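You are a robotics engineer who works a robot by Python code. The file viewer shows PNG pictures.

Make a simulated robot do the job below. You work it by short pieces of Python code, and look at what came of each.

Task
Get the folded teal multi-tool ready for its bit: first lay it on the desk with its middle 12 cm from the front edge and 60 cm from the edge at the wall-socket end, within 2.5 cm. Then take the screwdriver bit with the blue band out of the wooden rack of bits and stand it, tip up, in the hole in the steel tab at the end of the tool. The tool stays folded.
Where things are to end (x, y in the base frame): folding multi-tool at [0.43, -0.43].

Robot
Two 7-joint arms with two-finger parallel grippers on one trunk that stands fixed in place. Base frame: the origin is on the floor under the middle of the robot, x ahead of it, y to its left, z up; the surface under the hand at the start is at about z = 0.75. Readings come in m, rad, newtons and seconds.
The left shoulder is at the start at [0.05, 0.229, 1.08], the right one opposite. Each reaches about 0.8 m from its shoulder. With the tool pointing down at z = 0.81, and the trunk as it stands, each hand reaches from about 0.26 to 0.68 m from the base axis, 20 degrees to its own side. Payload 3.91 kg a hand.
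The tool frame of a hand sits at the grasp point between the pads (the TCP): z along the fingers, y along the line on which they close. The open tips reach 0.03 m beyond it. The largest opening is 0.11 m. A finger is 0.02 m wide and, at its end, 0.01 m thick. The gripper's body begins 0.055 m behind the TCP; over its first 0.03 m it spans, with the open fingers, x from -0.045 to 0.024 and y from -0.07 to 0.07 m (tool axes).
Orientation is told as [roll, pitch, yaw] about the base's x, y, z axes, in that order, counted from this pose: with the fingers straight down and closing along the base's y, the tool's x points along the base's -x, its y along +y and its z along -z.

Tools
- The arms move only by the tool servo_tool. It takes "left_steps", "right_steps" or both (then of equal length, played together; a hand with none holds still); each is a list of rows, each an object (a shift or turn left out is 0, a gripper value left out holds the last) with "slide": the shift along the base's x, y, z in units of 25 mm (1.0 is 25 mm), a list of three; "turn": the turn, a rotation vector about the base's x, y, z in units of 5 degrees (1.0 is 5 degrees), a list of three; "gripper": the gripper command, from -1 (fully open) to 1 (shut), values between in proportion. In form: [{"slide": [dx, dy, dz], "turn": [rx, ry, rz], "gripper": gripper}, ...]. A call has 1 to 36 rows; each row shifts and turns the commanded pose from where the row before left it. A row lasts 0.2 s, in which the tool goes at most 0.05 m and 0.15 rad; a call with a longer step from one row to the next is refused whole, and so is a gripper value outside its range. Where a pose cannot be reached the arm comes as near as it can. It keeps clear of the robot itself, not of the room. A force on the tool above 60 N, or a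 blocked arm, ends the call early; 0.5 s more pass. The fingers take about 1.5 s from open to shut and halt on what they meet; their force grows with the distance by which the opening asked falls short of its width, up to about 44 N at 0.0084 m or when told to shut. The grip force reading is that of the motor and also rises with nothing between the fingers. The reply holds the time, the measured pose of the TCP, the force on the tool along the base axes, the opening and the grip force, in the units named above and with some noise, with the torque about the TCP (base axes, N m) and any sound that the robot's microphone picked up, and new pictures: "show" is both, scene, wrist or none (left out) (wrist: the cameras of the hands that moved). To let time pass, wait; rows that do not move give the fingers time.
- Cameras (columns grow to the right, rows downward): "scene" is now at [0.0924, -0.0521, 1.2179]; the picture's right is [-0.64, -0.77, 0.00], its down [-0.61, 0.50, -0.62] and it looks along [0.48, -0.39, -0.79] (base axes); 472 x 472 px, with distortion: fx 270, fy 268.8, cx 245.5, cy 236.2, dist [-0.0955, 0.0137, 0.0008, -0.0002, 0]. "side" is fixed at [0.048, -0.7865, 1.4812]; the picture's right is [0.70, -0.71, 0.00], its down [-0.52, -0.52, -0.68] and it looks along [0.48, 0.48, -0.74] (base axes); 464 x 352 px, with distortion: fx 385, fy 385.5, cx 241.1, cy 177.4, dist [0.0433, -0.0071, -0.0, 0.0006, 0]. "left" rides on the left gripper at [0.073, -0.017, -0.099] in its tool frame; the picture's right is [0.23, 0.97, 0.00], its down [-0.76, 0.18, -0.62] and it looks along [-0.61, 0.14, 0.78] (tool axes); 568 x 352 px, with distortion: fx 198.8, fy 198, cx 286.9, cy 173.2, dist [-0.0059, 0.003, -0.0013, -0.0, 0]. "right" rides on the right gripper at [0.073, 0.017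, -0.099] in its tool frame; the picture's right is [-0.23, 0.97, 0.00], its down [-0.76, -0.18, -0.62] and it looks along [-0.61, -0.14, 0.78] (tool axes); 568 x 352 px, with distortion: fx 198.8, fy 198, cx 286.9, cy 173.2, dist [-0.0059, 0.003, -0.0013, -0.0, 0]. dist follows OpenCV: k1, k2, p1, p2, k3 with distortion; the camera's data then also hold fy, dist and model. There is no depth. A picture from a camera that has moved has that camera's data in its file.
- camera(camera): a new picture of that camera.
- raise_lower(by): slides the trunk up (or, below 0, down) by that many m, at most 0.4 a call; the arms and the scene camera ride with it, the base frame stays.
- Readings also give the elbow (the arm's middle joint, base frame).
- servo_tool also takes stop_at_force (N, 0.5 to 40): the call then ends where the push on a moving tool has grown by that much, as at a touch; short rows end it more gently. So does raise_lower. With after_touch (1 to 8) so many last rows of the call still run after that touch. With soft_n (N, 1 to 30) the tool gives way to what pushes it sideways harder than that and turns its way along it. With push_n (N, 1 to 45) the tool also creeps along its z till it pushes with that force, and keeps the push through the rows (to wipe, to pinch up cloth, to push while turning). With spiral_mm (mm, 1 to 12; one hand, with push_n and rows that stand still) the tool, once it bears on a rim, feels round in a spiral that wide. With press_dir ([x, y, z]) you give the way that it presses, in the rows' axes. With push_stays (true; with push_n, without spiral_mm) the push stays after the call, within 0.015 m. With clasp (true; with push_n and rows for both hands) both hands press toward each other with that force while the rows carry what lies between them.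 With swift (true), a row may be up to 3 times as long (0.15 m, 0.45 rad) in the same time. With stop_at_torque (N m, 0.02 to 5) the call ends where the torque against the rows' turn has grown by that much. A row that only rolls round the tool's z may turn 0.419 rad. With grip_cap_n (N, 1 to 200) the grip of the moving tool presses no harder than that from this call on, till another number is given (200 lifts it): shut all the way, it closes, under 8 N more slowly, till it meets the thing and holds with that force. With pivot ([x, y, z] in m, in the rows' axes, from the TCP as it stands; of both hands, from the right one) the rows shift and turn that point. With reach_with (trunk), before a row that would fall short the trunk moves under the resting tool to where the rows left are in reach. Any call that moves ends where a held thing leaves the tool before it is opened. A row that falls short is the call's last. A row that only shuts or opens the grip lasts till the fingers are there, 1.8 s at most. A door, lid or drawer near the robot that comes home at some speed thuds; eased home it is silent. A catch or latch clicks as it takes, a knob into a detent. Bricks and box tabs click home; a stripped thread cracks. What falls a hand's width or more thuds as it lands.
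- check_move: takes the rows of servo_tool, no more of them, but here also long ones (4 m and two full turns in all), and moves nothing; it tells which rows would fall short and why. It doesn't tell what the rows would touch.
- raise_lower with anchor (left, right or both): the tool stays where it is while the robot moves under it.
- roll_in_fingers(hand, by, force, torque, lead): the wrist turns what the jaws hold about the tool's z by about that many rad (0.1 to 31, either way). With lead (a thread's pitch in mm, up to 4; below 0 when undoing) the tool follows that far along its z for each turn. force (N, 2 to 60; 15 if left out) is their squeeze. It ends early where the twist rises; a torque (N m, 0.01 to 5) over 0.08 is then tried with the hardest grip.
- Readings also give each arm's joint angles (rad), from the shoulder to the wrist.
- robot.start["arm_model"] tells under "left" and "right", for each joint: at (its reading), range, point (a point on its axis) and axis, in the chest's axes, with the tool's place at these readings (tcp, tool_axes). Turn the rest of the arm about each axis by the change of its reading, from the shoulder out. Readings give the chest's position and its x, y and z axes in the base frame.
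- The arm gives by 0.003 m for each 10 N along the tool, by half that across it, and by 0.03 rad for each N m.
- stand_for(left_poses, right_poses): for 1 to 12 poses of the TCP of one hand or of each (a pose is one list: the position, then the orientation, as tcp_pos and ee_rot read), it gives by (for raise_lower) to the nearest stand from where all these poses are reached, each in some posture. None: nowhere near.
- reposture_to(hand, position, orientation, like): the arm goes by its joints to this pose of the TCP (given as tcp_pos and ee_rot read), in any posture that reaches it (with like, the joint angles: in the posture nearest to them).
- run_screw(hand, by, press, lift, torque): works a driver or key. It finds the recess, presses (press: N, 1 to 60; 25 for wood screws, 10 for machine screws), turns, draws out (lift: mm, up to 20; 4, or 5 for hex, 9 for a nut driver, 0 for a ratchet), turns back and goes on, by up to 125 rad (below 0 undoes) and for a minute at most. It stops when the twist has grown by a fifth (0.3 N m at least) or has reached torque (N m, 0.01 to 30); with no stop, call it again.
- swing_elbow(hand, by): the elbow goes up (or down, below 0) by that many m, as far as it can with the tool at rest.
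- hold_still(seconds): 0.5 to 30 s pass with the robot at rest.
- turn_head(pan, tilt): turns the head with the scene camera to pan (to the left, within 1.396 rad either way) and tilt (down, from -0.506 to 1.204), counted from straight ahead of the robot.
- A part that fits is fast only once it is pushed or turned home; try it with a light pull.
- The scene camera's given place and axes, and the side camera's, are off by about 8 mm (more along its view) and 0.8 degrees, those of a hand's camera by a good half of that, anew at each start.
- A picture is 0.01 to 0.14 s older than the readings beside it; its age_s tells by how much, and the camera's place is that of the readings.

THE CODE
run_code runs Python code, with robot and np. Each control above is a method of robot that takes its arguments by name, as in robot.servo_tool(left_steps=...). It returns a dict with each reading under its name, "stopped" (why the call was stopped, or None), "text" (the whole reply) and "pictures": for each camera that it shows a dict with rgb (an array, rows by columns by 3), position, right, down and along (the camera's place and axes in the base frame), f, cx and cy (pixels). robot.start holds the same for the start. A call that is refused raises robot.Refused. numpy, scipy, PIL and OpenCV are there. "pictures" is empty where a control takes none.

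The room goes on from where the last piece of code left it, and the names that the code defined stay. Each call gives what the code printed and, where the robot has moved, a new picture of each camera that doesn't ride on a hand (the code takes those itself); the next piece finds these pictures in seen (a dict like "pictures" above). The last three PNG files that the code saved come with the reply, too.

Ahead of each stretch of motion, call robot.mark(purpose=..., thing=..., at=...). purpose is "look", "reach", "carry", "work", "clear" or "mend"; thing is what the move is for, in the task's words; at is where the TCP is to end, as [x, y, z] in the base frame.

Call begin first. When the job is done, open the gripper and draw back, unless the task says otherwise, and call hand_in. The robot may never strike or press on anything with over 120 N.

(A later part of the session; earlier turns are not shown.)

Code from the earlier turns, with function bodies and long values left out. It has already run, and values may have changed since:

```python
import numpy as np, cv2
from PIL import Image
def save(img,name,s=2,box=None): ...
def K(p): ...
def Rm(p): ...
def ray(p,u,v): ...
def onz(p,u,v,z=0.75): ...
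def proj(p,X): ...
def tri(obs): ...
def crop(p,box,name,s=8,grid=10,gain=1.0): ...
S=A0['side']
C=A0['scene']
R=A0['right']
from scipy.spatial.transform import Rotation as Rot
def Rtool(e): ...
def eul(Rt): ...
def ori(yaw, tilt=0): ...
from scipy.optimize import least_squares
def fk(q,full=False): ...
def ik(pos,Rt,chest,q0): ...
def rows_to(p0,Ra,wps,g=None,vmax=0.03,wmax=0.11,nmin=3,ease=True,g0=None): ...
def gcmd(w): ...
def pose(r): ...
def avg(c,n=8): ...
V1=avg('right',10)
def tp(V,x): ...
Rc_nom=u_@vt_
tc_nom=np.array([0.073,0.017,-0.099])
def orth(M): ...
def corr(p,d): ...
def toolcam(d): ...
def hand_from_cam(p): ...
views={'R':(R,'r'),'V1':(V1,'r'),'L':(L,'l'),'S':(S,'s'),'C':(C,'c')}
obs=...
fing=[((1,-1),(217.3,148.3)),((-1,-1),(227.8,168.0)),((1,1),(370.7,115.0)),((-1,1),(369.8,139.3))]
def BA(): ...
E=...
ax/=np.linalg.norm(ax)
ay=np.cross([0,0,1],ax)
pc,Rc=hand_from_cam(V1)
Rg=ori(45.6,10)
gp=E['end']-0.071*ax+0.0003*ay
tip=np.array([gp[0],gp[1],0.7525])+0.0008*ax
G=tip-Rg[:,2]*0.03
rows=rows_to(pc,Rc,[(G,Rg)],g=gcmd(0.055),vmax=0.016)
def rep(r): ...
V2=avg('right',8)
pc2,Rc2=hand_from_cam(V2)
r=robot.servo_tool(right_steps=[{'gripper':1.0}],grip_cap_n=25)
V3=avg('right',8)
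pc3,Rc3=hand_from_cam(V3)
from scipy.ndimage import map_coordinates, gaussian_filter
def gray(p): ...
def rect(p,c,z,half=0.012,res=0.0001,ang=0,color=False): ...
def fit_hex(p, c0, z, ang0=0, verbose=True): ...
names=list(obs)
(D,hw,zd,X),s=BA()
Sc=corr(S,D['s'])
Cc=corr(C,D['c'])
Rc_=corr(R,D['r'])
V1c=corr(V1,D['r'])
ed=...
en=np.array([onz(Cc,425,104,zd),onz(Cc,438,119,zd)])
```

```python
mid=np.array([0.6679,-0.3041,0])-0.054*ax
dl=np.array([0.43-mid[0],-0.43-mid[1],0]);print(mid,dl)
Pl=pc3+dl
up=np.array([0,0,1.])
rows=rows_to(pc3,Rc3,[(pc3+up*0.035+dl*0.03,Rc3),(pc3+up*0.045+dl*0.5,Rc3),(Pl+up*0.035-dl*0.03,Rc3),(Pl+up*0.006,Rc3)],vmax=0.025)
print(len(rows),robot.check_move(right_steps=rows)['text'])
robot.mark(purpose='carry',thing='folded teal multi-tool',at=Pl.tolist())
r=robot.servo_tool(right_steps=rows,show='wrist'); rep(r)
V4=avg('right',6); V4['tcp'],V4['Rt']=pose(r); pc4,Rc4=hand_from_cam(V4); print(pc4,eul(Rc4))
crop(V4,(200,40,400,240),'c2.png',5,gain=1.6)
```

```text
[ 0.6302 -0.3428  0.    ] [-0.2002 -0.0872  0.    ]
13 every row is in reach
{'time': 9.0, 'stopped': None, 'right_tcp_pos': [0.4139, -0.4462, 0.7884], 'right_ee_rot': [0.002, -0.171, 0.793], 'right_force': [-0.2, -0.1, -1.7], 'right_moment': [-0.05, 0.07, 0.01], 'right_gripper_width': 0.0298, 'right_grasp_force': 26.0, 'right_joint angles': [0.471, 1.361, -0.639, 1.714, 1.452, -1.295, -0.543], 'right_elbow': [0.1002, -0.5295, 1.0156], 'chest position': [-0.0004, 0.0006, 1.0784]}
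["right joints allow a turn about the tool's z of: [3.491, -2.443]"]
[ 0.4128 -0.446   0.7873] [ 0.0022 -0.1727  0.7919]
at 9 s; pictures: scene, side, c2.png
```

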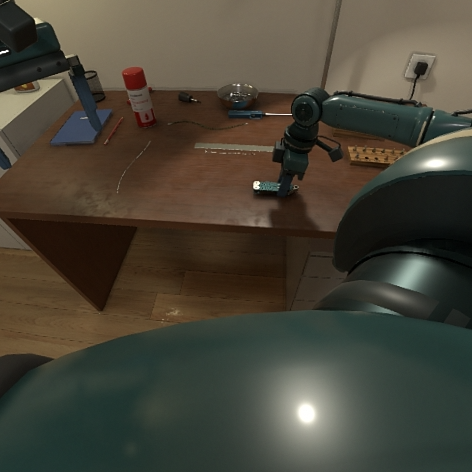

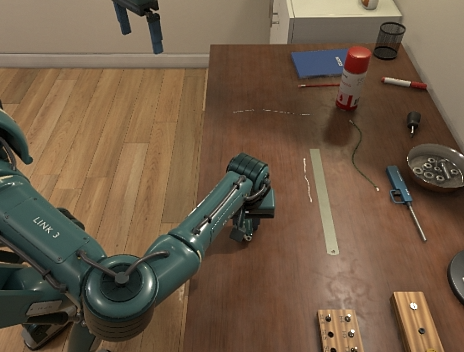

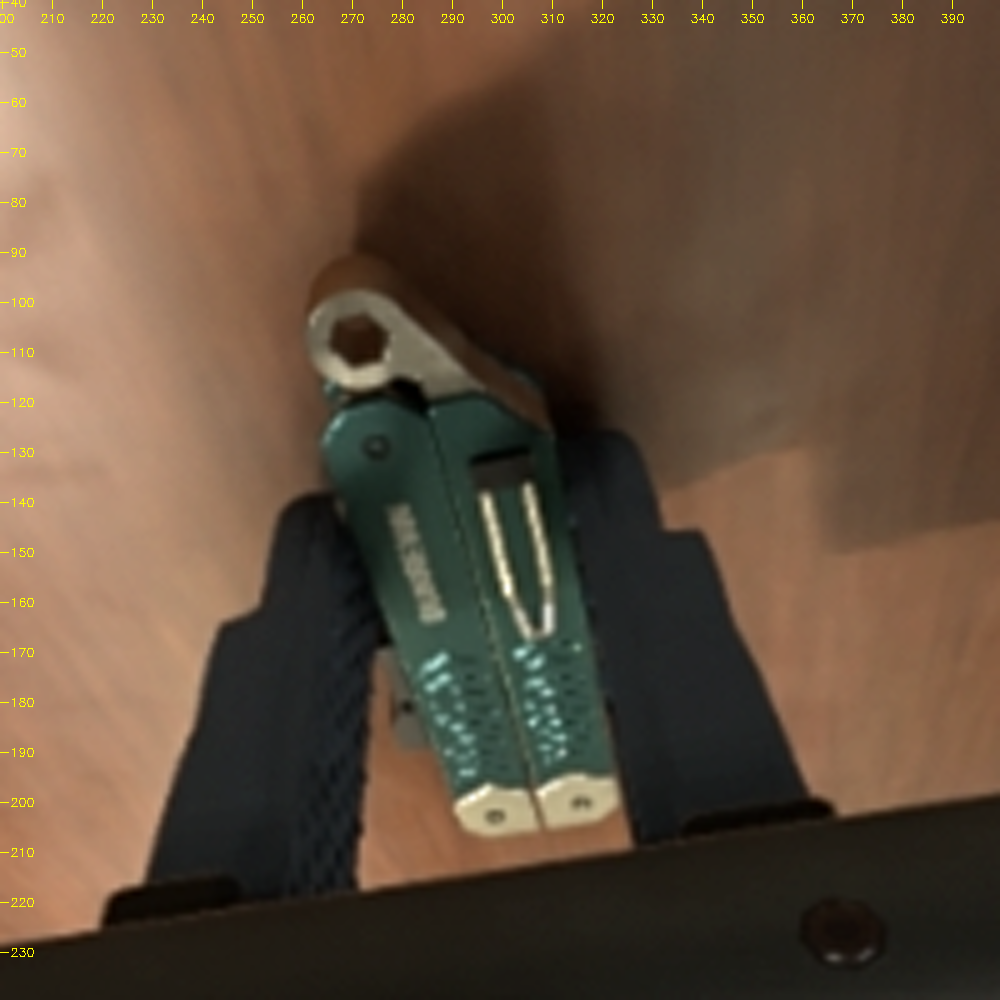

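```python
def still(n): return [{'slide':[0,0,0]} for _ in range(n)]
def down(mm,step=1.5):
    n=int(np.ceil(mm/step)); return [{'slide':[0,0,-mm/n/25]} for _ in range(n)]
robot.mark(purpose='carry',thing='folded teal multi-tool',at=Pl.tolist())
r=robot.servo_tool(right_steps=down(9,1.5),stop_at_force=3); rep(r)
V5=avg('right',10); V5['tcp'],V5['Rt']=pose(r); pc5,Rc5=hand_from_cam(V5); print(pc5,eul(Rc5))
crop(V5,(252,85,302,135),'c1.png',16,gain=1.4,grid=5)
for V in (V4,V5):
    Vc=corr(V,D['r']); zz=0.7557+hand_from_cam(V)[0][2]-pc3[2]
    x,uv=fit_hex(Vc,onz(Vc,271,107.7,zz),zz); V['hole']=uv
```

```text
{'time': 10.8, 'stopped': "stopped in row 6 (right hand): the force on the tool changed by as much as was asked; the commanded pose now lies on the row's line, as far along as the tool got", 'right_tcp_pos': [0.4132, -0.447, 0.7824], 'right_ee_rot': [0.002, -0.173, 0.793], 'right_force': [-1.0, 0.6, 0.4], 'right_moment': [0.01, 0.0, -0.02], 'right_gripper_width': 0.0298, 'right_grasp_force': 26.0, 'right_joint angles': [0.468, 1.349, -0.644, 1.702, 1.443, -1.286, -0.548], 'right_elbow': [0.0995, -0.5296, 1.015], 'chest position': [-0.0006, 0.0007, 1.0783]}
["right joints allow a turn about the tool's z of: [3.491, -2.443]", "stopped in row 6 (right hand): the force on the tool changed by as much as was asked; the commanded pose now lies on the row's line, as far along as the tool got"]
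[ 0.4143 -0.4455  0.7814] [ 0.001  -0.1744  0.7916]
hex centre [ 0.3967 -0.4708] AF mm 6.58 flat normal deg 46.2 rms 0.259 px [271.27 107.74]
hex centre [ 0.3983 -0.4703] AF mm 6.53 flat normal deg 43.8 rms 0.27 px [271.28 107.8 ]
at 11 s; pictures: scene, side, c1.png
```

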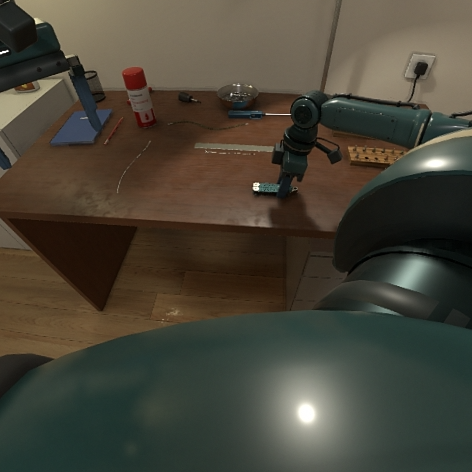

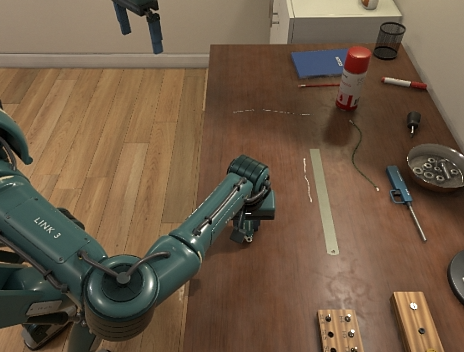

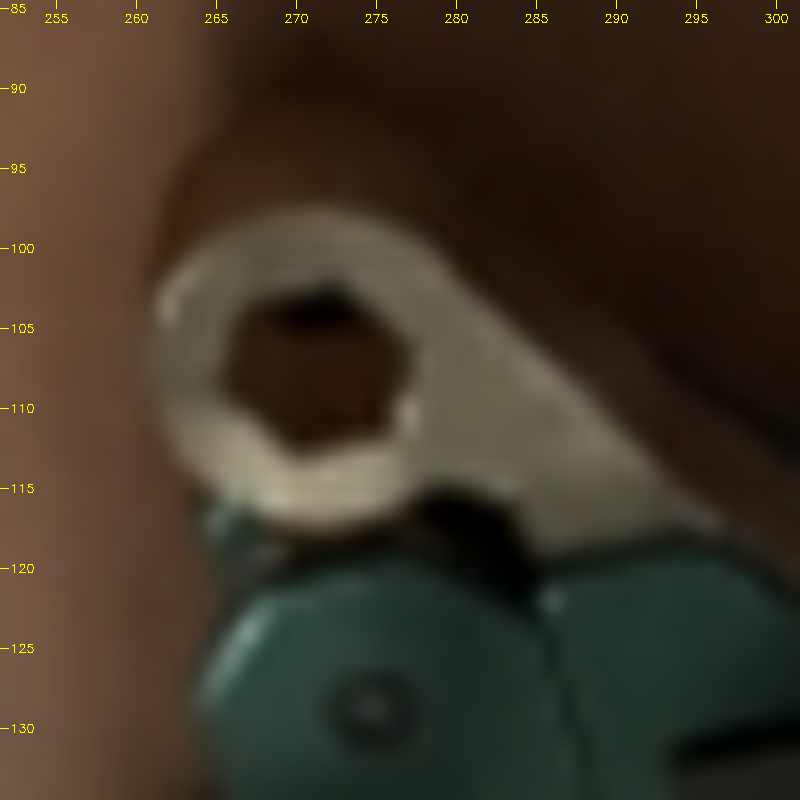

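```python
bb,e=tri([(corr(R,D['r']),131.5,143),(Sc,327.8,318.6),(Cc,356.3,157.2)]);print(bb,e)
print(tri([(corr(R,D['r']),126.8,146.6),(Sc,329.0,315.0),(Cc,357.3,153.0)]))
for yaw in (-15,15,30,45,75):
    Rb=ori(yaw,0); Gb=np.array([bb[0],bb[1],0.7625+0.03])
    rows=rows_to(pc5,Rc5,[(pc5+up*0.045,Rc5),(Gb+up*0.045,Rb),(Gb,Rb)])
    print(yaw,len(rows),robot.check_move(right_steps=rows)['text'][:300])
```

```text
[ 0.373  -0.7027  0.7618] [0.0005946043836650042, 0.00043630396519767306, 0.0003358165745752746]
(array([ 0.3734, -0.7019,  0.7758]), [0.0007653457754768876, 0.00010851580336079904, 0.0008610070415649588])
-15 15 every row is in reach
15 14 every row is in reach
30 14 every row is in reach
45 14 every row is in reach
75 14 every row is in reach
at 11 s; pictures: scene, side
```

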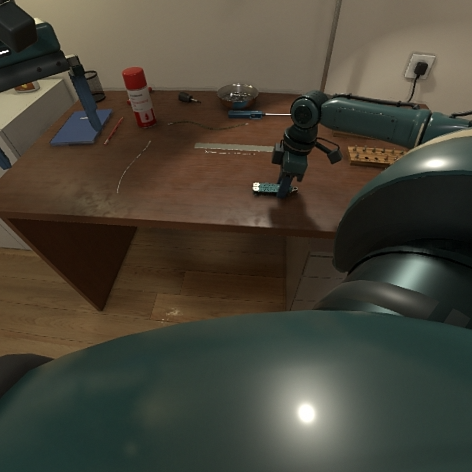

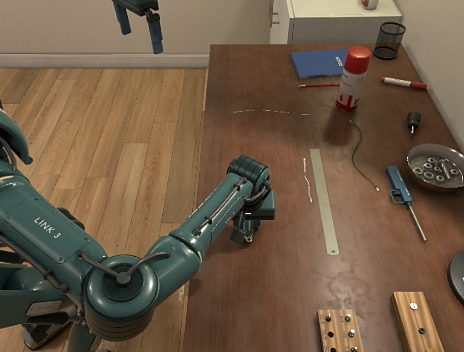

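```python
pcur=(pc5+V5['tcp'])/2; Rcur=V5['Rt']
Pup=pcur+up*0.035
robot.mark(purpose='clear',thing='folded teal multi-tool',at=Pup.tolist())
r=robot.servo_tool(right_steps=[{'gripper':gcmd(0.046)}]+rows_to(pcur,Rcur,[(Pup,Rcur)],vmax=0.025)); rep(r)
def snap(r,n=8):
    V=avg('right',n); V['tcp'],V['Rt']=pose(r); V['q']=np.array(r['right_joint angles']); V['ch']=np.array(r['chest position']); V['w']=r['right_gripper_width']
    V['pc'],V['Rc']=hand_from_cam(V); print('cam-derived',V['pc'],eul(V['Rc']),'fk',fk(V['q'])[0]+V['ch']); return V
V6=snap(r,6)
Rb=ori(30,0); Hb=np.array([bb[0],bb[1],0.822])
rows=rows_to(Pup,Rcur,[(Pup*0.6+Hb*0.4+up*0.015,ori(40,6)),(Hb,Rb)],g=gcmd(0.028),vmax=0.03)
robot.mark(purpose='reach',thing='screwdriver bit with the blue band',at=[bb[0],bb[1],0.793])
r=robot.servo_tool(right_steps=rows); rep(r)
V7=snap(r,16)
save(V7['rgb'],'c1.png',2.5)
uv=proj(corr(V7,D['r']),bb)[0];print(uv)
u,v=uv.astype(int)
crop(V7,(u-25,v-20,u+25,v+30),'c2.png',20,gain=1.5,grid=5)
crop(V6,(200,20,400,220),'c3.png',4,gain=1.6)
```

```text
{'time': 12.5, 'stopped': None, 'right_tcp_pos': [0.4139, -0.4452, 0.8157], 'right_ee_rot': [0.002, -0.173, 0.793], 'right_force': [0.4, 0.6, 0.2], 'right_moment': [0.05, 0.01, 0.01], 'right_gripper_width': 0.0458, 'right_grasp_force': 0.1, 'right_joint angles': [0.506, 1.384, -0.609, 1.74, 1.482, -1.354, -0.531], 'right_elbow': [0.0956, -0.5336, 1.0241], 'chest position': [-0.0005, 0.0007, 1.0783]}
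["right joints allow a turn about the tool's z of: [3.491, -2.443]"]
cam-derived [ 0.4124 -0.4462  0.8155] [ 0.0005 -0.1728  0.7912] fk [ 0.4137 -0.4452  0.8158]
{'time': 15.1, 'stopped': None, 'right_tcp_pos': [0.3716, -0.7034, 0.8228], 'right_ee_rot': [-0.001, -0.006, 0.522], 'right_force': [-0.9, 0.0, 0.3], 'right_moment': [-0.02, -0.01, 0.0], 'right_gripper_width': 0.0277, 'right_grasp_force': 0.0, 'right_joint angles': [0.763, 1.278, -0.572, 0.803, 1.278, -1.571, -1.108], 'right_elbow': [0.1335, -0.5243, 1.0181], 'chest position': [-0.0005, 0.0007, 1.0783]}
["right joints allow a turn about the tool's z of: [4.189, -1.92]"]
cam-derived [ 0.371  -0.7036  0.8228] [-0.0026 -0.0056  0.52  ] fk [ 0.3712 -0.7032  0.823 ]
[292.0817 127.5488]
at 15 s; pictures: scene, side, c1.png, c2.png, c3.png
```

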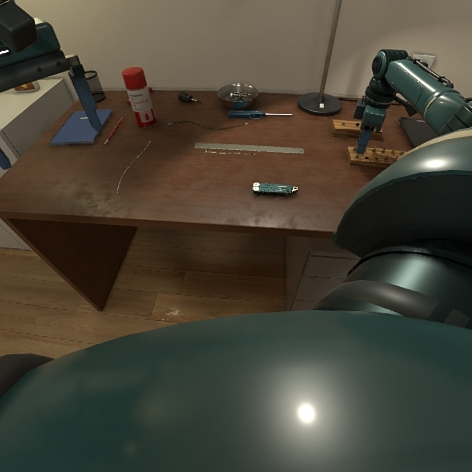

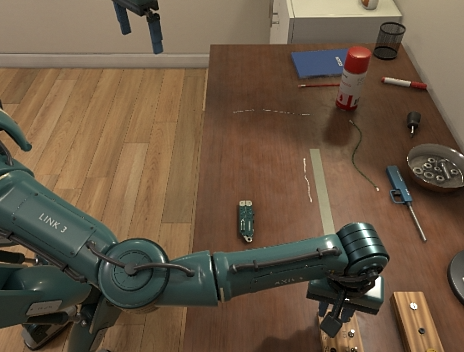

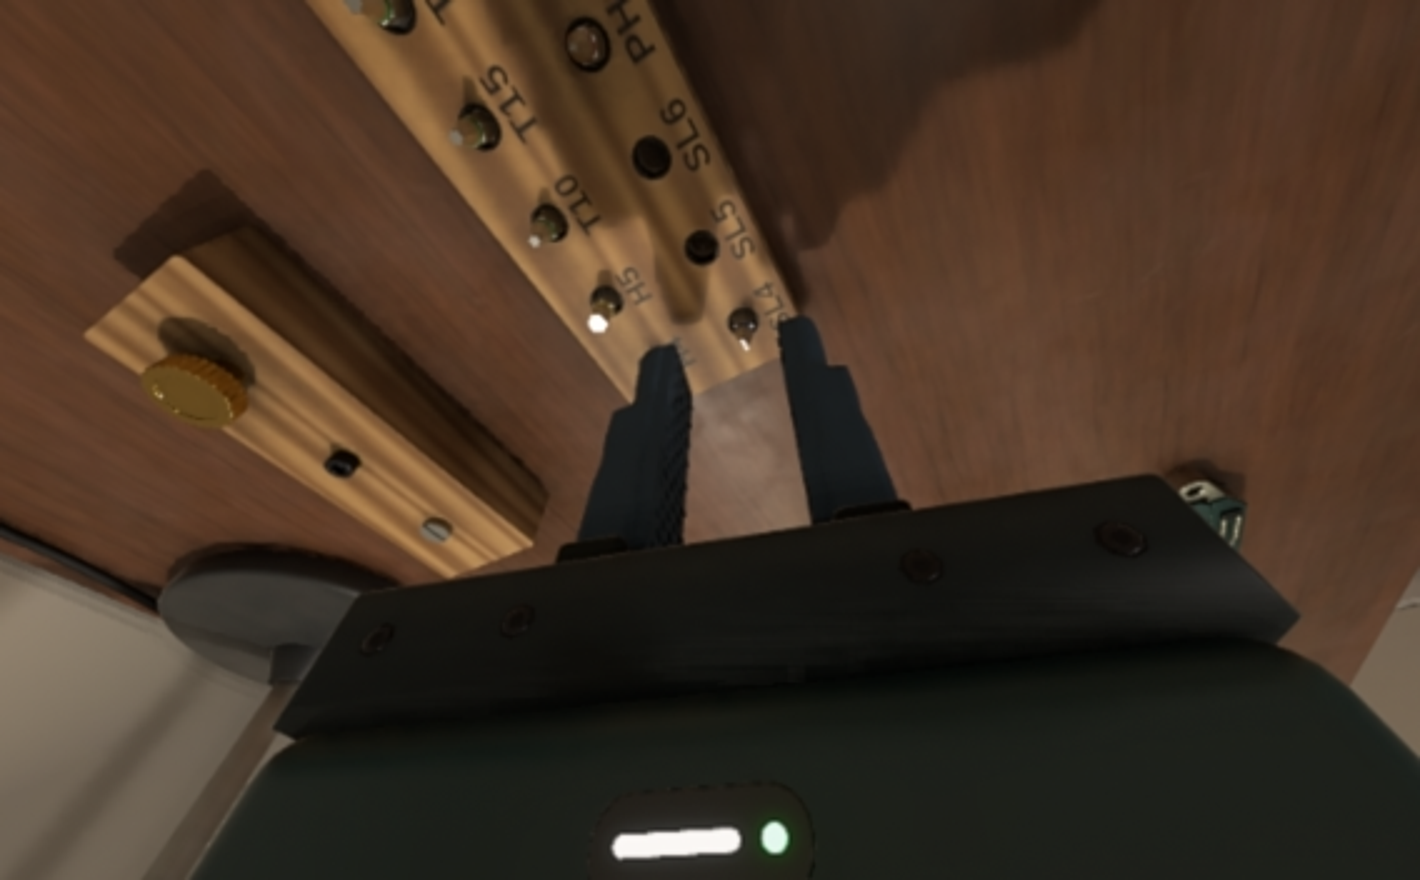

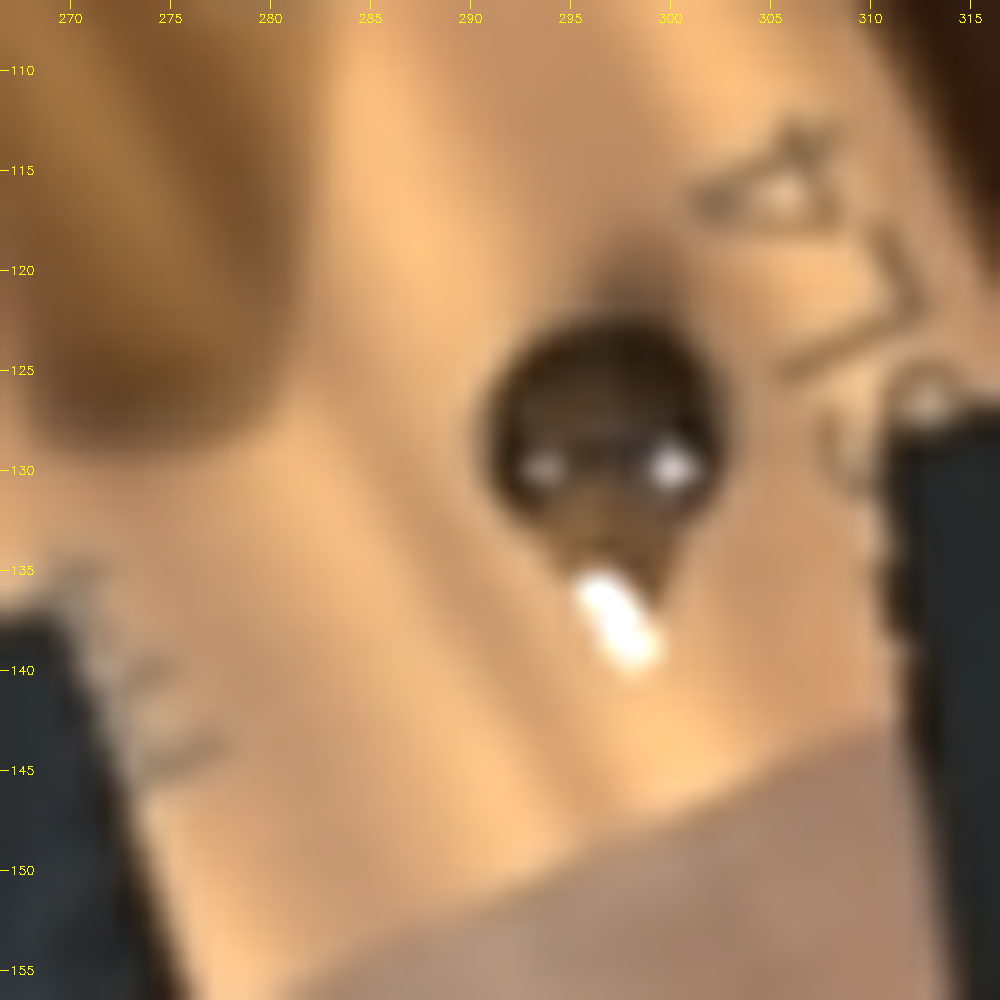

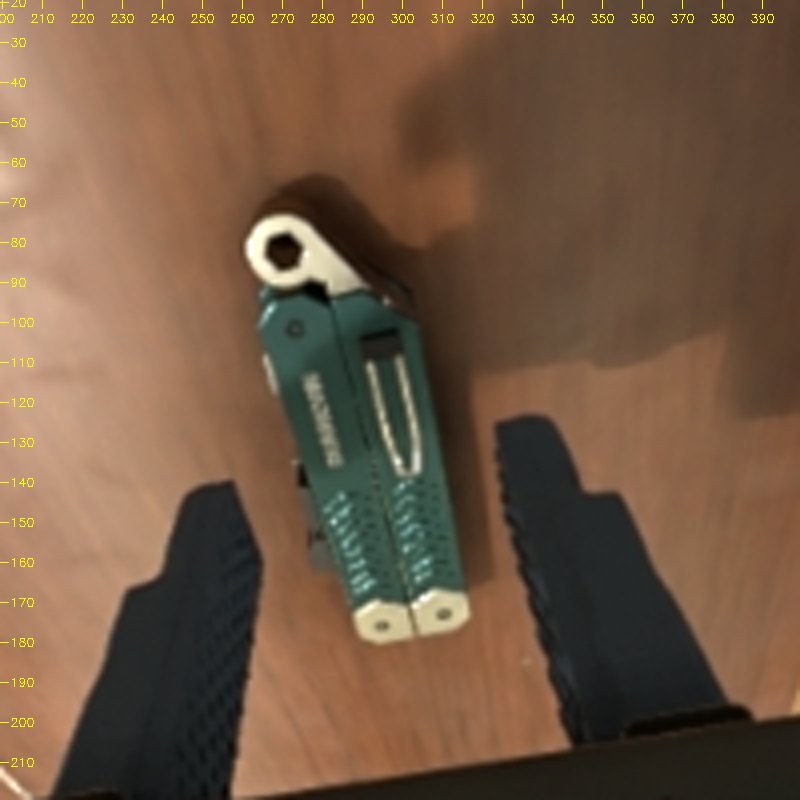

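```python
def sat(img,k=2.5,wb=(1,1,1),gain=1.5):
    f=img*np.array(wb)*gain; m=f.mean(2,keepdims=True); return np.clip(m+(f-m)*k,0,255).astype(np.uint8)
crop(sat(V7['rgbf'],2.0,(0.85,1,1.2),1.8),(130,0,330,160),'c1.png',7)
crop(sat(R['rgbf'],2.0,(0.85,1,1.2),1.8),(5,80,150,170),'c2.png',9)
crop(V7,(20,90,230,240),'c3.png',6,gain=1.3)
```

```text
at 15 s; pictures: c1.png, c2.png, c3.png
```

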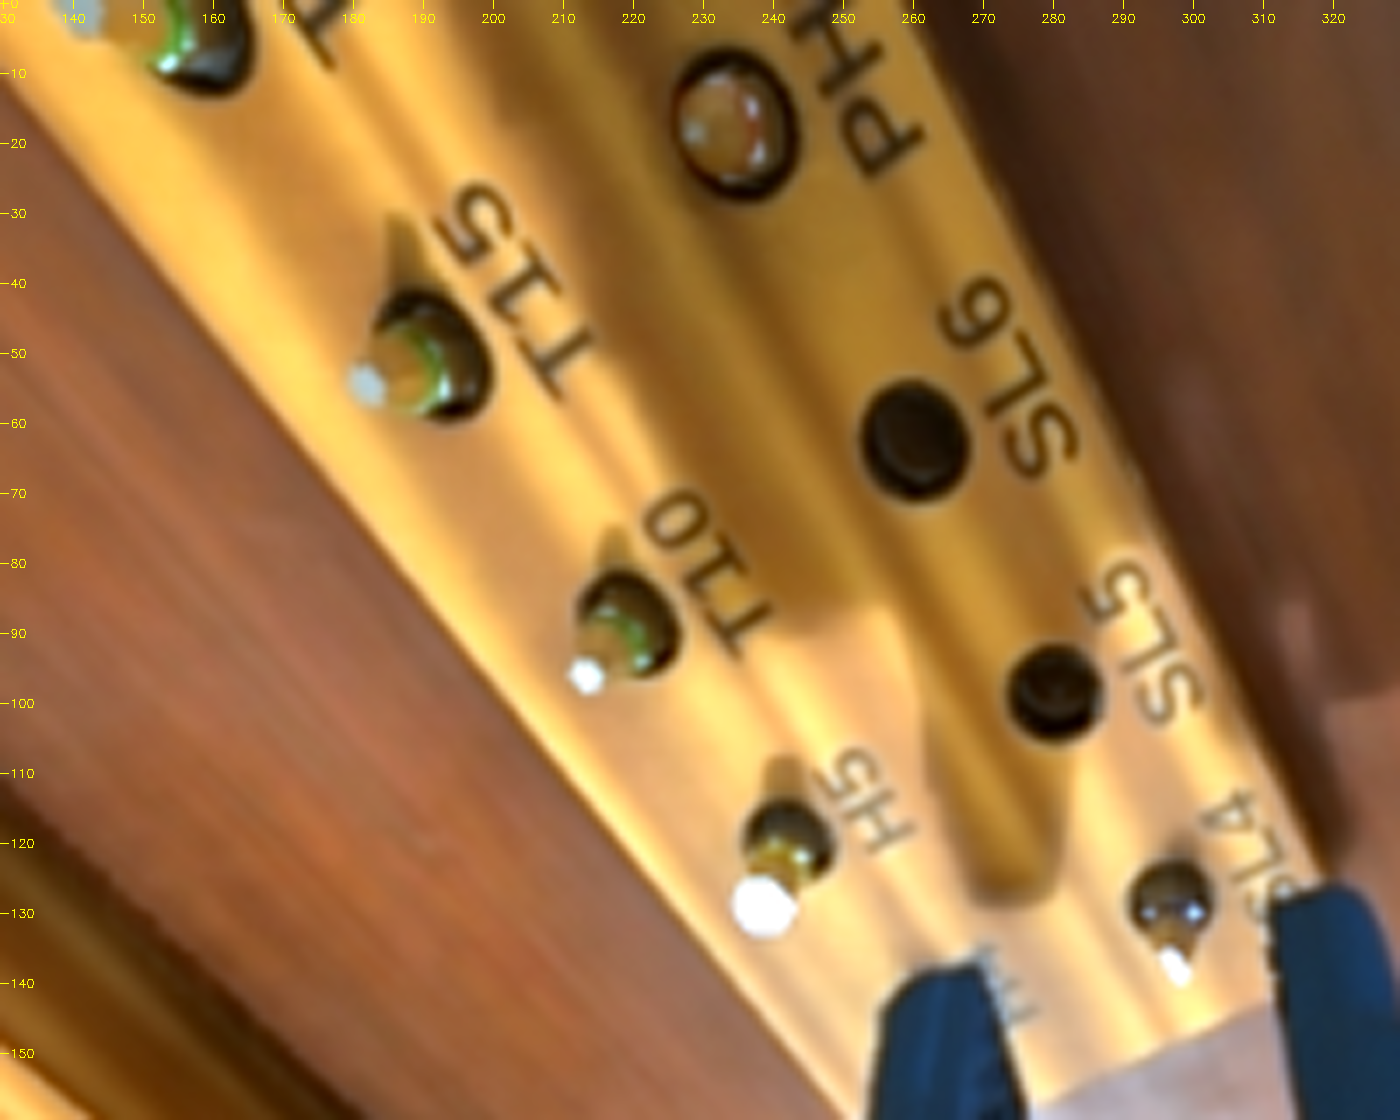

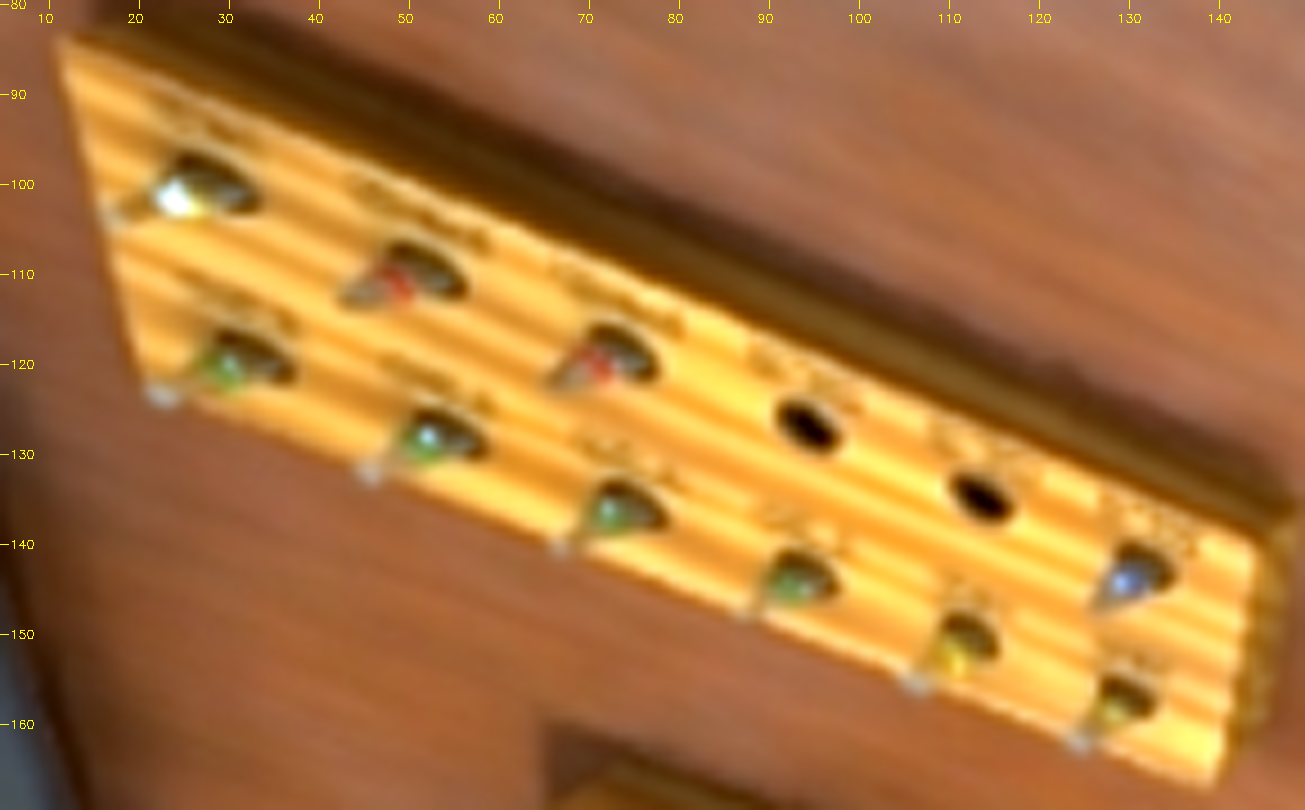

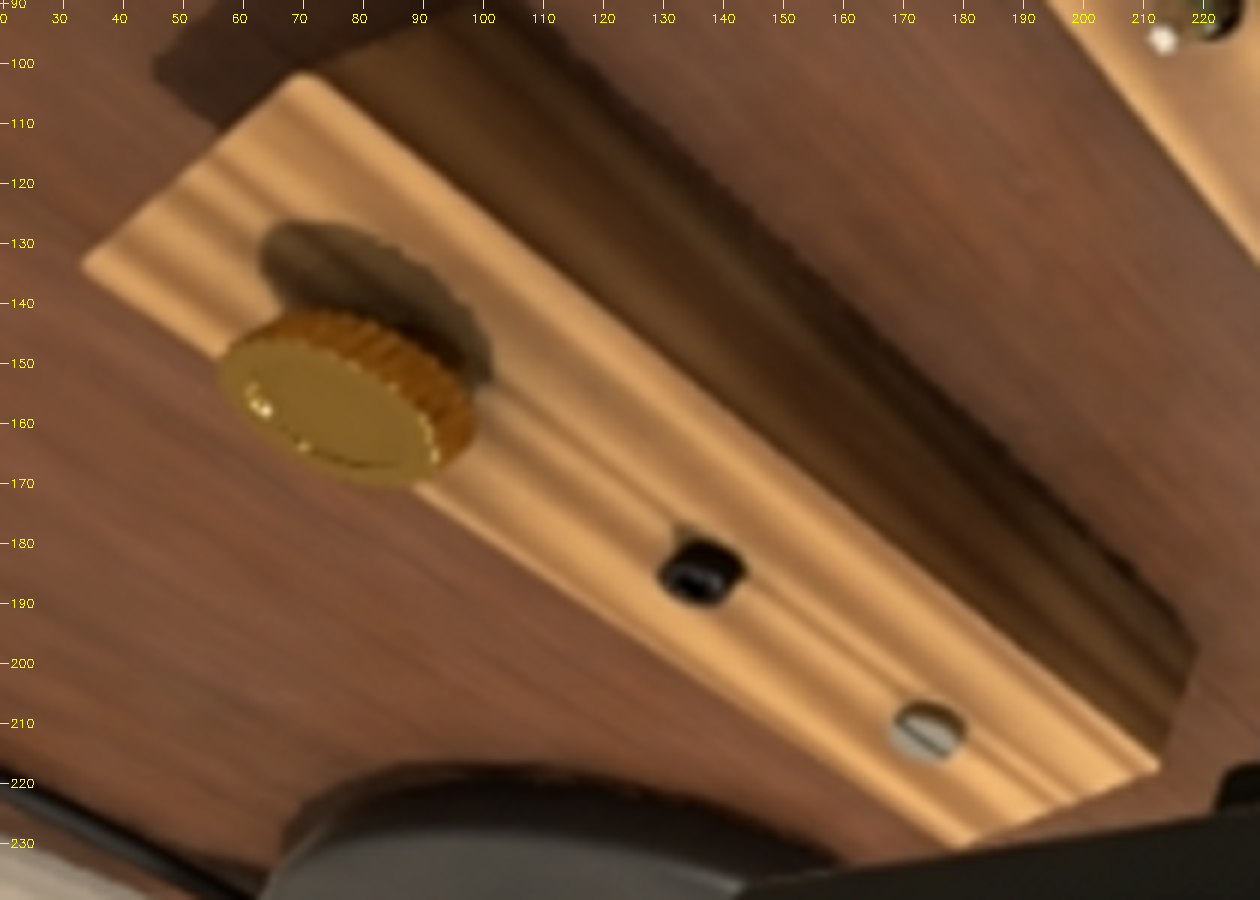

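```python
V7b=avg('right',40); V7['rgbf']=(V7['rgbf']*16+V7b['rgbf']*40)/56
def gam(img,g=0.5,mx=200): return np.clip((img/mx)**g*255,0,255).astype(np.uint8)
def tile(img,cs,name,h=14,s=14):
    ims=[]
    for (u,v) in cs:
        y0=max(0,v-h); ims.append(crop(img,(u-h,y0,u+h,y0+2*h),'/tmp/t.png',s,grid=5))
    while len(ims)%3: ims.append(np.zeros_like(ims[0]))
    Image.fromarray(np.vstack([np.hstack(ims[i:i+3]) for i in range(0,len(ims),3)])).save(name)
tile(gam(V7['rgbf'],0.55,150),[(156,8),(190,51),(218,90),(241,123),(234,17),(297,130)],'c1.png',15,15)
def blob(p,u,v,rad,dark=True):
    g=gray(p); yy,xx=np.mgrid[:g.shape[0],:g.shape[1]]
    for _ in range(3):
        m=(xx-u)**2+(yy-v)**2<=rad**2; vals=g[m]; lo,hi=np.percentile(vals,[5,95]) if dark else (np.median(vals),vals.max())
        w=np.clip(((hi-vals) if dark else (vals-lo))/(hi-lo),0,1); w=np.clip((w-0.35)/0.3,0,1)
        u,v=(xx[m]@w)/w.sum(),(yy[m]@w)/w.sum()
    return (round(u,2),round(v,2))
obs['eh1']={'R':blob(R,113.5,134.8,6),'S':blob(S,330.1,334.1,5),'C':blob(C,366,158,3.5),'V7':blob(V7,280.2,98.6,9.5)}
obs['eh2']={'R':blob(R,94.2,126.9,6),'C':blob(C,375.8,158.5,3.5),'V7':blob(V7,260.3,62.3,11)}
obs['h5']={'R':(106.4,155.3),'S':blob(S,352.3,330.6,3.5,False),'C':(365.2,146.0),'V7':blob(V7,238.7,129,6.5,False)}
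obs['t10']={'R':(87.6,147.4),'S':blob(S,355.5,347.3,2.5,False),'V7':blob(V7,213.2,96.1,4,False)}
obs['t15']={'R':(66.9,140.0),'V7':(181.9,54.5)}
obs['sl4']={'R':(126.8,146.6),'S':(329.0,315.0),'V7':blob(V7,297.4,137.6,4.5,False)}
obs['scr']={'R':(129.6,205.4),'S':blob(S,413.3,305.8,6,False),'C':(343,123.7),'V7':(173.6,212.3)}
obs['hole2']={'V5':tuple(V5['hole']),'V7':(480.5,196)}
x,uv=fit_hex(corr(V6,D['r']),onz(corr(V6,D['r']),270.3,82,0.756),0.756); obs['hole2']['V6']=tuple(uv)
print({k:obs[k] for k in ['eh1','eh2','h5','t10','sl4','scr']})
S2=avg('side',10);C2=avg('scene',10)
crop(V7,(465,180,505,220),'c2.png',16,gain=1.5,grid=5)
a=crop(S2,(225,195,270,250),'/tmp/t.png',12,gain=1.2,grid=5);b=crop(C2,(247,160,302,215),'/tmp/t.png',12,gain=1.5,grid=5);Image.fromarray(np.hstack([a,b])).save('c3.png')
```

```text
hex centre [ 0.3968 -0.4718] AF mm 6.36 flat normal deg 46.1 rms 0.089 px [270.47  82.52]
{'eh1': {'R': (np.float64(113.6), np.float64(134.79)), 'S': (np.float64(330.15), np.float64(334.15)), 'C': (np.float64(366.33), np.float64(158.16)), 'V7': (np.float64(279.87), np.float64(98.47))}, 'eh2': {'R': (np.float64(94.22), np.float64(126.97)), 'C': (np.float64(375.81), np.float64(158.82)), 'V7': (np.float64(260.17), np.float64(62.72))}, 'h5': {'R': (106.4, 155.3), 'S': (np.float64(352.32), np.float64(330.75)), 'C': (365.2, 146.0), 'V7': (np.float64(238.51), np.float64(129.09))}, 't10': {'R': (87.6, 147.4), 'S': (np.float64(355.5), np.float64(347.5)), 'V7': (np.float64(213.35), np.float64(96.21))}, 'sl4': {'R': (126.8, 146.6), 'S': (329.0, 315.0), 'V7': (np.float64(297.39), np.float64(137.48))}, 'scr': {'R': (129.6, 205.4), 'S': (np.float64(413.22), np.float64(305.47)), 'C': (343, 123.7), 'V7': (173.6, 212.3)}}
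at 15 s; pictures: c2.png, t.png, c3.png
```

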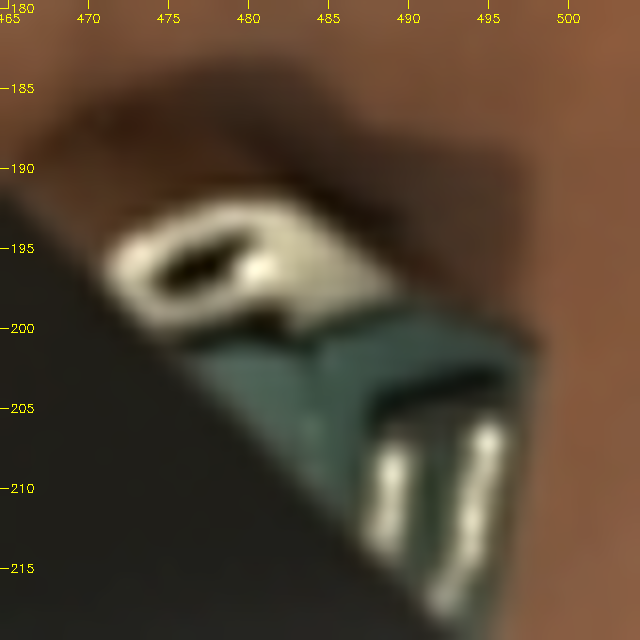

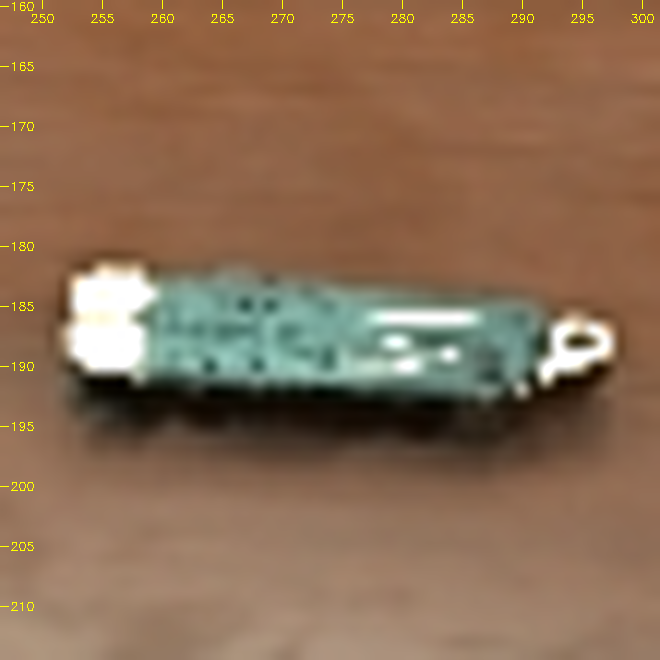

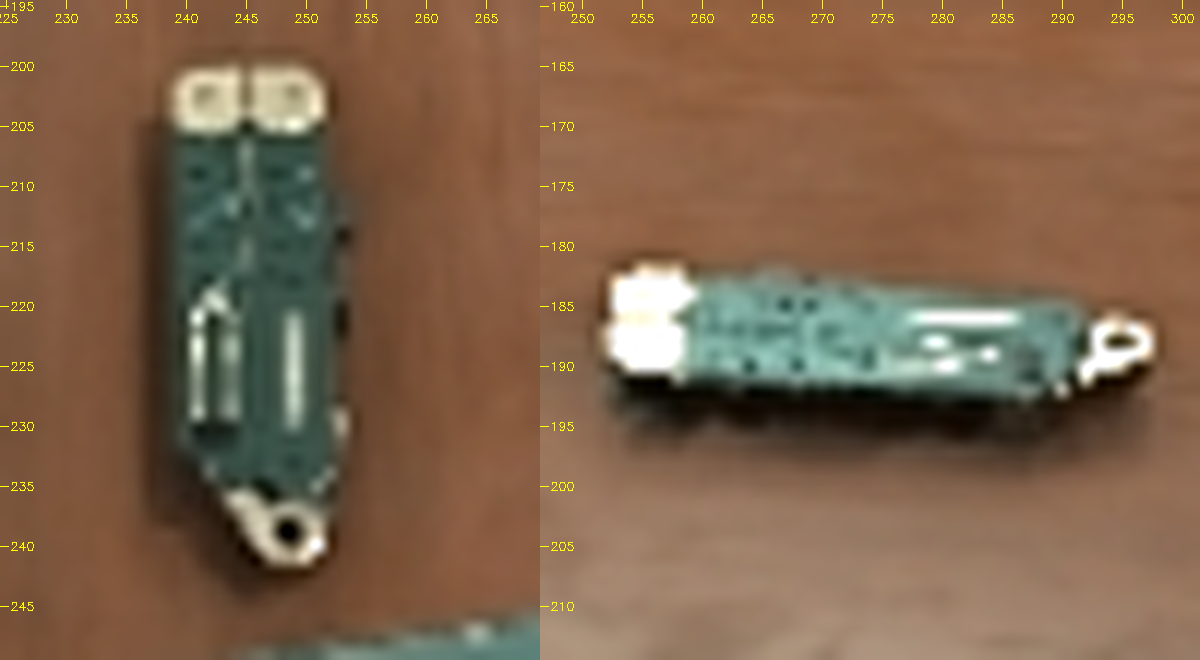

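```python
def crop(p,box,name,s=8,grid=10,gain=1.0):
    img=p['rgb'] if isinstance(p,dict) else p
    x0,y0,x1,y1=box
    im=img[y0:y1,x0:x1].astype(np.float32)*gain
    im=np.ascontiguousarray(np.clip(cv2.resize(im,None,fx=s,fy=s,interpolation=cv2.INTER_CUBIC),0,255).astype(np.uint8))
    if grid:
        for x in range((x0+grid-1)//grid*grid,x1,grid):
            X=int((x-x0+0.5)*s); cv2.line(im,(X,0),(X,8),(255,255,0),1); cv2.putText(im,str(x),(X-12,22),0,0.4,(255,255,0),1)
        for y in range((y0+grid-1)//grid*grid,y1,grid):
            Y=int((y-y0+0.5)*s); cv2.line(im,(0,Y),(8,Y),(255,255,0),1); cv2.putText(im,str(y),(10,Y+4),0,0.4,(255,255,0),1)
    if name and not name.startswith('/tmp'): Image.fromarray(im).save(name)
    return im
tile(gam(V7['rgbf'],0.55,150),[(156,8),(190,51),(218,90),(241,123),(234,17),(297,130)],'c1.png',15,15)
obs['hole2'].update({'V7':(477.2,195.8),'S':(248.5,238.7),'C':(294.8,188.0)})
obs['rivf2']={'V6':(295.0,175.9),'S':(249.0,202.5)};obs['rivn2']={'V6':(310.5,173.1),'S':(241.6,202.5)}
for k,V in dict(V5=V5,V6=V6,V7=V7).items(): views[k]=(V,'r')
def fused(V):
    pc,Rc=hand_from_cam(V); p=(pc+V['tcp'])/2; Rr=Rot.from_matrix(np.array([Rc,V['Rt']])).mean().as_matrix(); return p,Rr
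def camat(V,p,Rr,d):
    q=dict(V); q['position']=p+Rr@tc_nom; q['right'],q['down'],q['along']=Rc_nom@Rr.T; return corr(q,d)
def BA():
    names=list(obs); rv=[v for v in views if views[v][1]=='r']; F={v:fused(views[v][0]) for v in rv}
    X0=np.array([tri([(views[v][0],*uv) for v,uv in obs[n].items()])[0] for n in names]); m=26+6*len(rv)
    def unpack(x):
        D={k:x[6*i:6*i+6] for i,k in enumerate('rlsc')}; cv={};HP={}
        for v,(p,k) in views.items():
            if k=='r':
                e=x[26+6*rv.index(v):][:6]; HP[v]=(F[v][0]+e[:3],Rot.from_rotvec(e[3:]).as_matrix()@F[v][1]); cv[v]=camat(p,*HP[v],D['r'])
            else: cv[v]=corr(p,D[k])
        return D,x[24],x[25],x[m:].reshape(-1,3),cv,HP
    def f(x):
        D,hw,zd,X,cv,HP=unpack(x); res=[]
        for k in 'rlsc':
            st,sr=(0.003,np.radians(0.3)) if k in 'rl' else (0.005,np.radians(0.5))
            res+=list(D[k][:3]/st)+list(D[k][3:]/sr)
        res+=list((x[26:m].reshape(-1,6)/np.array([6e-4]*3+[1.2e-3]*3)).ravel())
        for n,Xi in zip(names,X):
            for v,uv in obs[n].items(): res+=list((proj(cv[v],Xi)[0]-uv)/0.35)
            if n.startswith('d_'): res.append((Xi[2]-zd)/0.0007)
        res.append((X[names.index('hole')][2]-X[names.index('hole2')][2])/0.0003)
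        res.append((X[names.index('eh1')][2]-X[names.index('eh2')][2])/0.0002)
        tcm=toolcam(D['r'])
        for (sx,sy),uv in fing: res+=list((proj(tcm,[sx*hw,sy*0.055,0.03])[0]-uv)/0.6)
        res.append((hw-0.0095)/0.001);res.append((zd-0.75)/0.005)
        return np.array(res)
    s=least_squares(f,np.r_[np.zeros(24),0.0095,0.75,np.zeros(6*len(rv)),X0.ravel()],x_scale=0.001,loss='soft_l1',f_scale=2)
    D,hw,zd,X,cv,HP=unpack(s.x)
    print('cost',s.cost,len(s.fun)-len(s.x),'zd',zd,'hw',hw,D['r'],np.sqrt(np.diag(np.linalg.inv(s.jac.T@s.jac)))[:6])
    for n,x in zip(names,X): print(n,x,{v:(proj(cv[v],x)[0]-uv).round(1).tolist() for v,uv in obs[n].items()})
    print({v:(HP[v][0]-F[v][0]).round(4) for v in rv})
    return D,zd,dict(zip(names,X)),cv,HP
D,zd,XX,CV,HP=BA()
```

```text
cost 22.779854599938226 95 zd 0.7470831025603011 hw 0.00941964430918802 [-0.0038 -0.0007  0.0022  0.0027  0.0027 -0.0061] [0.0004 0.0004 0.0006 0.0025 0.0021 0.0019]
hole [ 0.5967 -0.3845  0.7583] {'R': [0.1, -0.0], 'V1': [-0.0, 0.1], 'L': [-0.1, -0.1], 'S': [0.2, -0.1], 'C': [0.3, -0.0], 'V2': [0.1, -0.0]}
rivf [ 0.6675 -0.3162  0.7621] {'V1': [0.0, -0.1], 'L': [0.2, -0.2], 'S': [0.0, 0.3], 'C': [-0.1, -0.2], 'V2': [-0.1, 0.2]}
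rivn [ 0.6562 -0.3048  0.7621] {'V1': [-0.2, -0.1], 'L': [-0.0, 0.0], 'S': [-0.4, 0.2], 'C': [-0.0, 0.1], 'V2': [0.0, 0.2]}
clip [ 0.6012 -0.3613  0.7612] {'R': [-0.1, 0.0], 'V1': [0.1, -0.1], 'L': [0.1, 0.2], 'S': [0.4, -0.2]}
d_rul1 [ 0.7461 -0.4021  0.7473] {'V1': [-0.1, -0.2], 'S': [0.0, -0.3], 'L': [0.2, -0.1]}
d_rul2 [ 0.7283 -0.3834  0.7464] {'V1': [0.0, 0.1], 'S': [-0.4, -0.2], 'L': [-0.1, -0.1], 'V2': [-0.1, 0.1]}
d_scr [ 0.6877 -0.398   0.7475] {'V1': [0.1, 0.3], 'L': [-0.1, -0.2], 'S': [0.4, 0.1], 'V2': [0.0, -0.2]}
d_scr2 [ 0.583  -0.5006  0.747 ] {'R': [0.5, 0.1], 'L': [-0.2, 0.2], 'S': [-0.0, 0.5]}
eh1 [ 0.352  -0.7192  0.7635] {'R': [-0.1, -0.1], 'S': [0.0, -0.0], 'C': [-0.1, -0.0], 'V7': [0.0, 0.1]}
riv3 [ 0.6072 -0.3771  0.7615] {'V1': [-0.1, -0.1], 'V2': [0.1, -0.0], 'L': [-0.0, 0.3]}
eh2 [ 0.3322 -0.7388  0.7635] {'R': [0.0, -0.4], 'C': [0.1, 0.1], 'V7': [-0.1, 0.1]}
h5 [ 0.3782 -0.7447  0.7792] {'R': [0.0, -0.1], 'S': [-0.2, -0.2], 'C': [0.1, 0.1], 'V7': [-0.1, 0.0]}
t10 [ 0.3585 -0.7648  0.7783] {'R': [0.1, 0.3], 'S': [0.1, -0.1], 'V7': [0.0, -0.2]}
t15 [ 0.3382 -0.7846  0.7788] {'R': [-0.0, -0.1], 'V7': [-0.0, 0.0]}
sl4 [ 0.3725 -0.6989  0.7786] {'R': [0.0, 0.4], 'S': [-0.0, -0.1], 'V7': [0.0, -0.2]}
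scr [ 0.4982 -0.799   0.7781] {'R': [-0.1, -0.1], 'S': [0.1, 0.2], 'C': [-0.2, -0.2], 'V7': [0.1, 0.1]}
hole2 [ 0.3967 -0.4716  0.7583] {'V5': [-0.0, -0.0], 'V7': [-0.0, 0.0], 'V6': [0.1, 0.0], 'S': [0.1, 0.0], 'C': [0.1, 0.2]}
rivf2 [ 0.4673 -0.404   0.7627] {'V6': [-0.1, -0.0], 'S': [-0.3, -0.1]}
rivn2 [ 0.4549 -0.3931  0.7637] {'V6': [0.0, -0.0], 'S': [0.1, 0.0]}
{'R': array([-0.    ,  0.0004,  0.0001]), 'V1': array([-0.0001, -0.0002, -0.0002]), 'V2': array([-0.0001,  0.0002,  0.0005]), 'V5': array([-0.    , -0.0001, -0.    ]), 'V6': array([ 0.0001, -0.    , -0.    ]), 'V7': array([ 0.0001, -0.0002, -0.0002])}
at 15 s; pictures: c1.png
```

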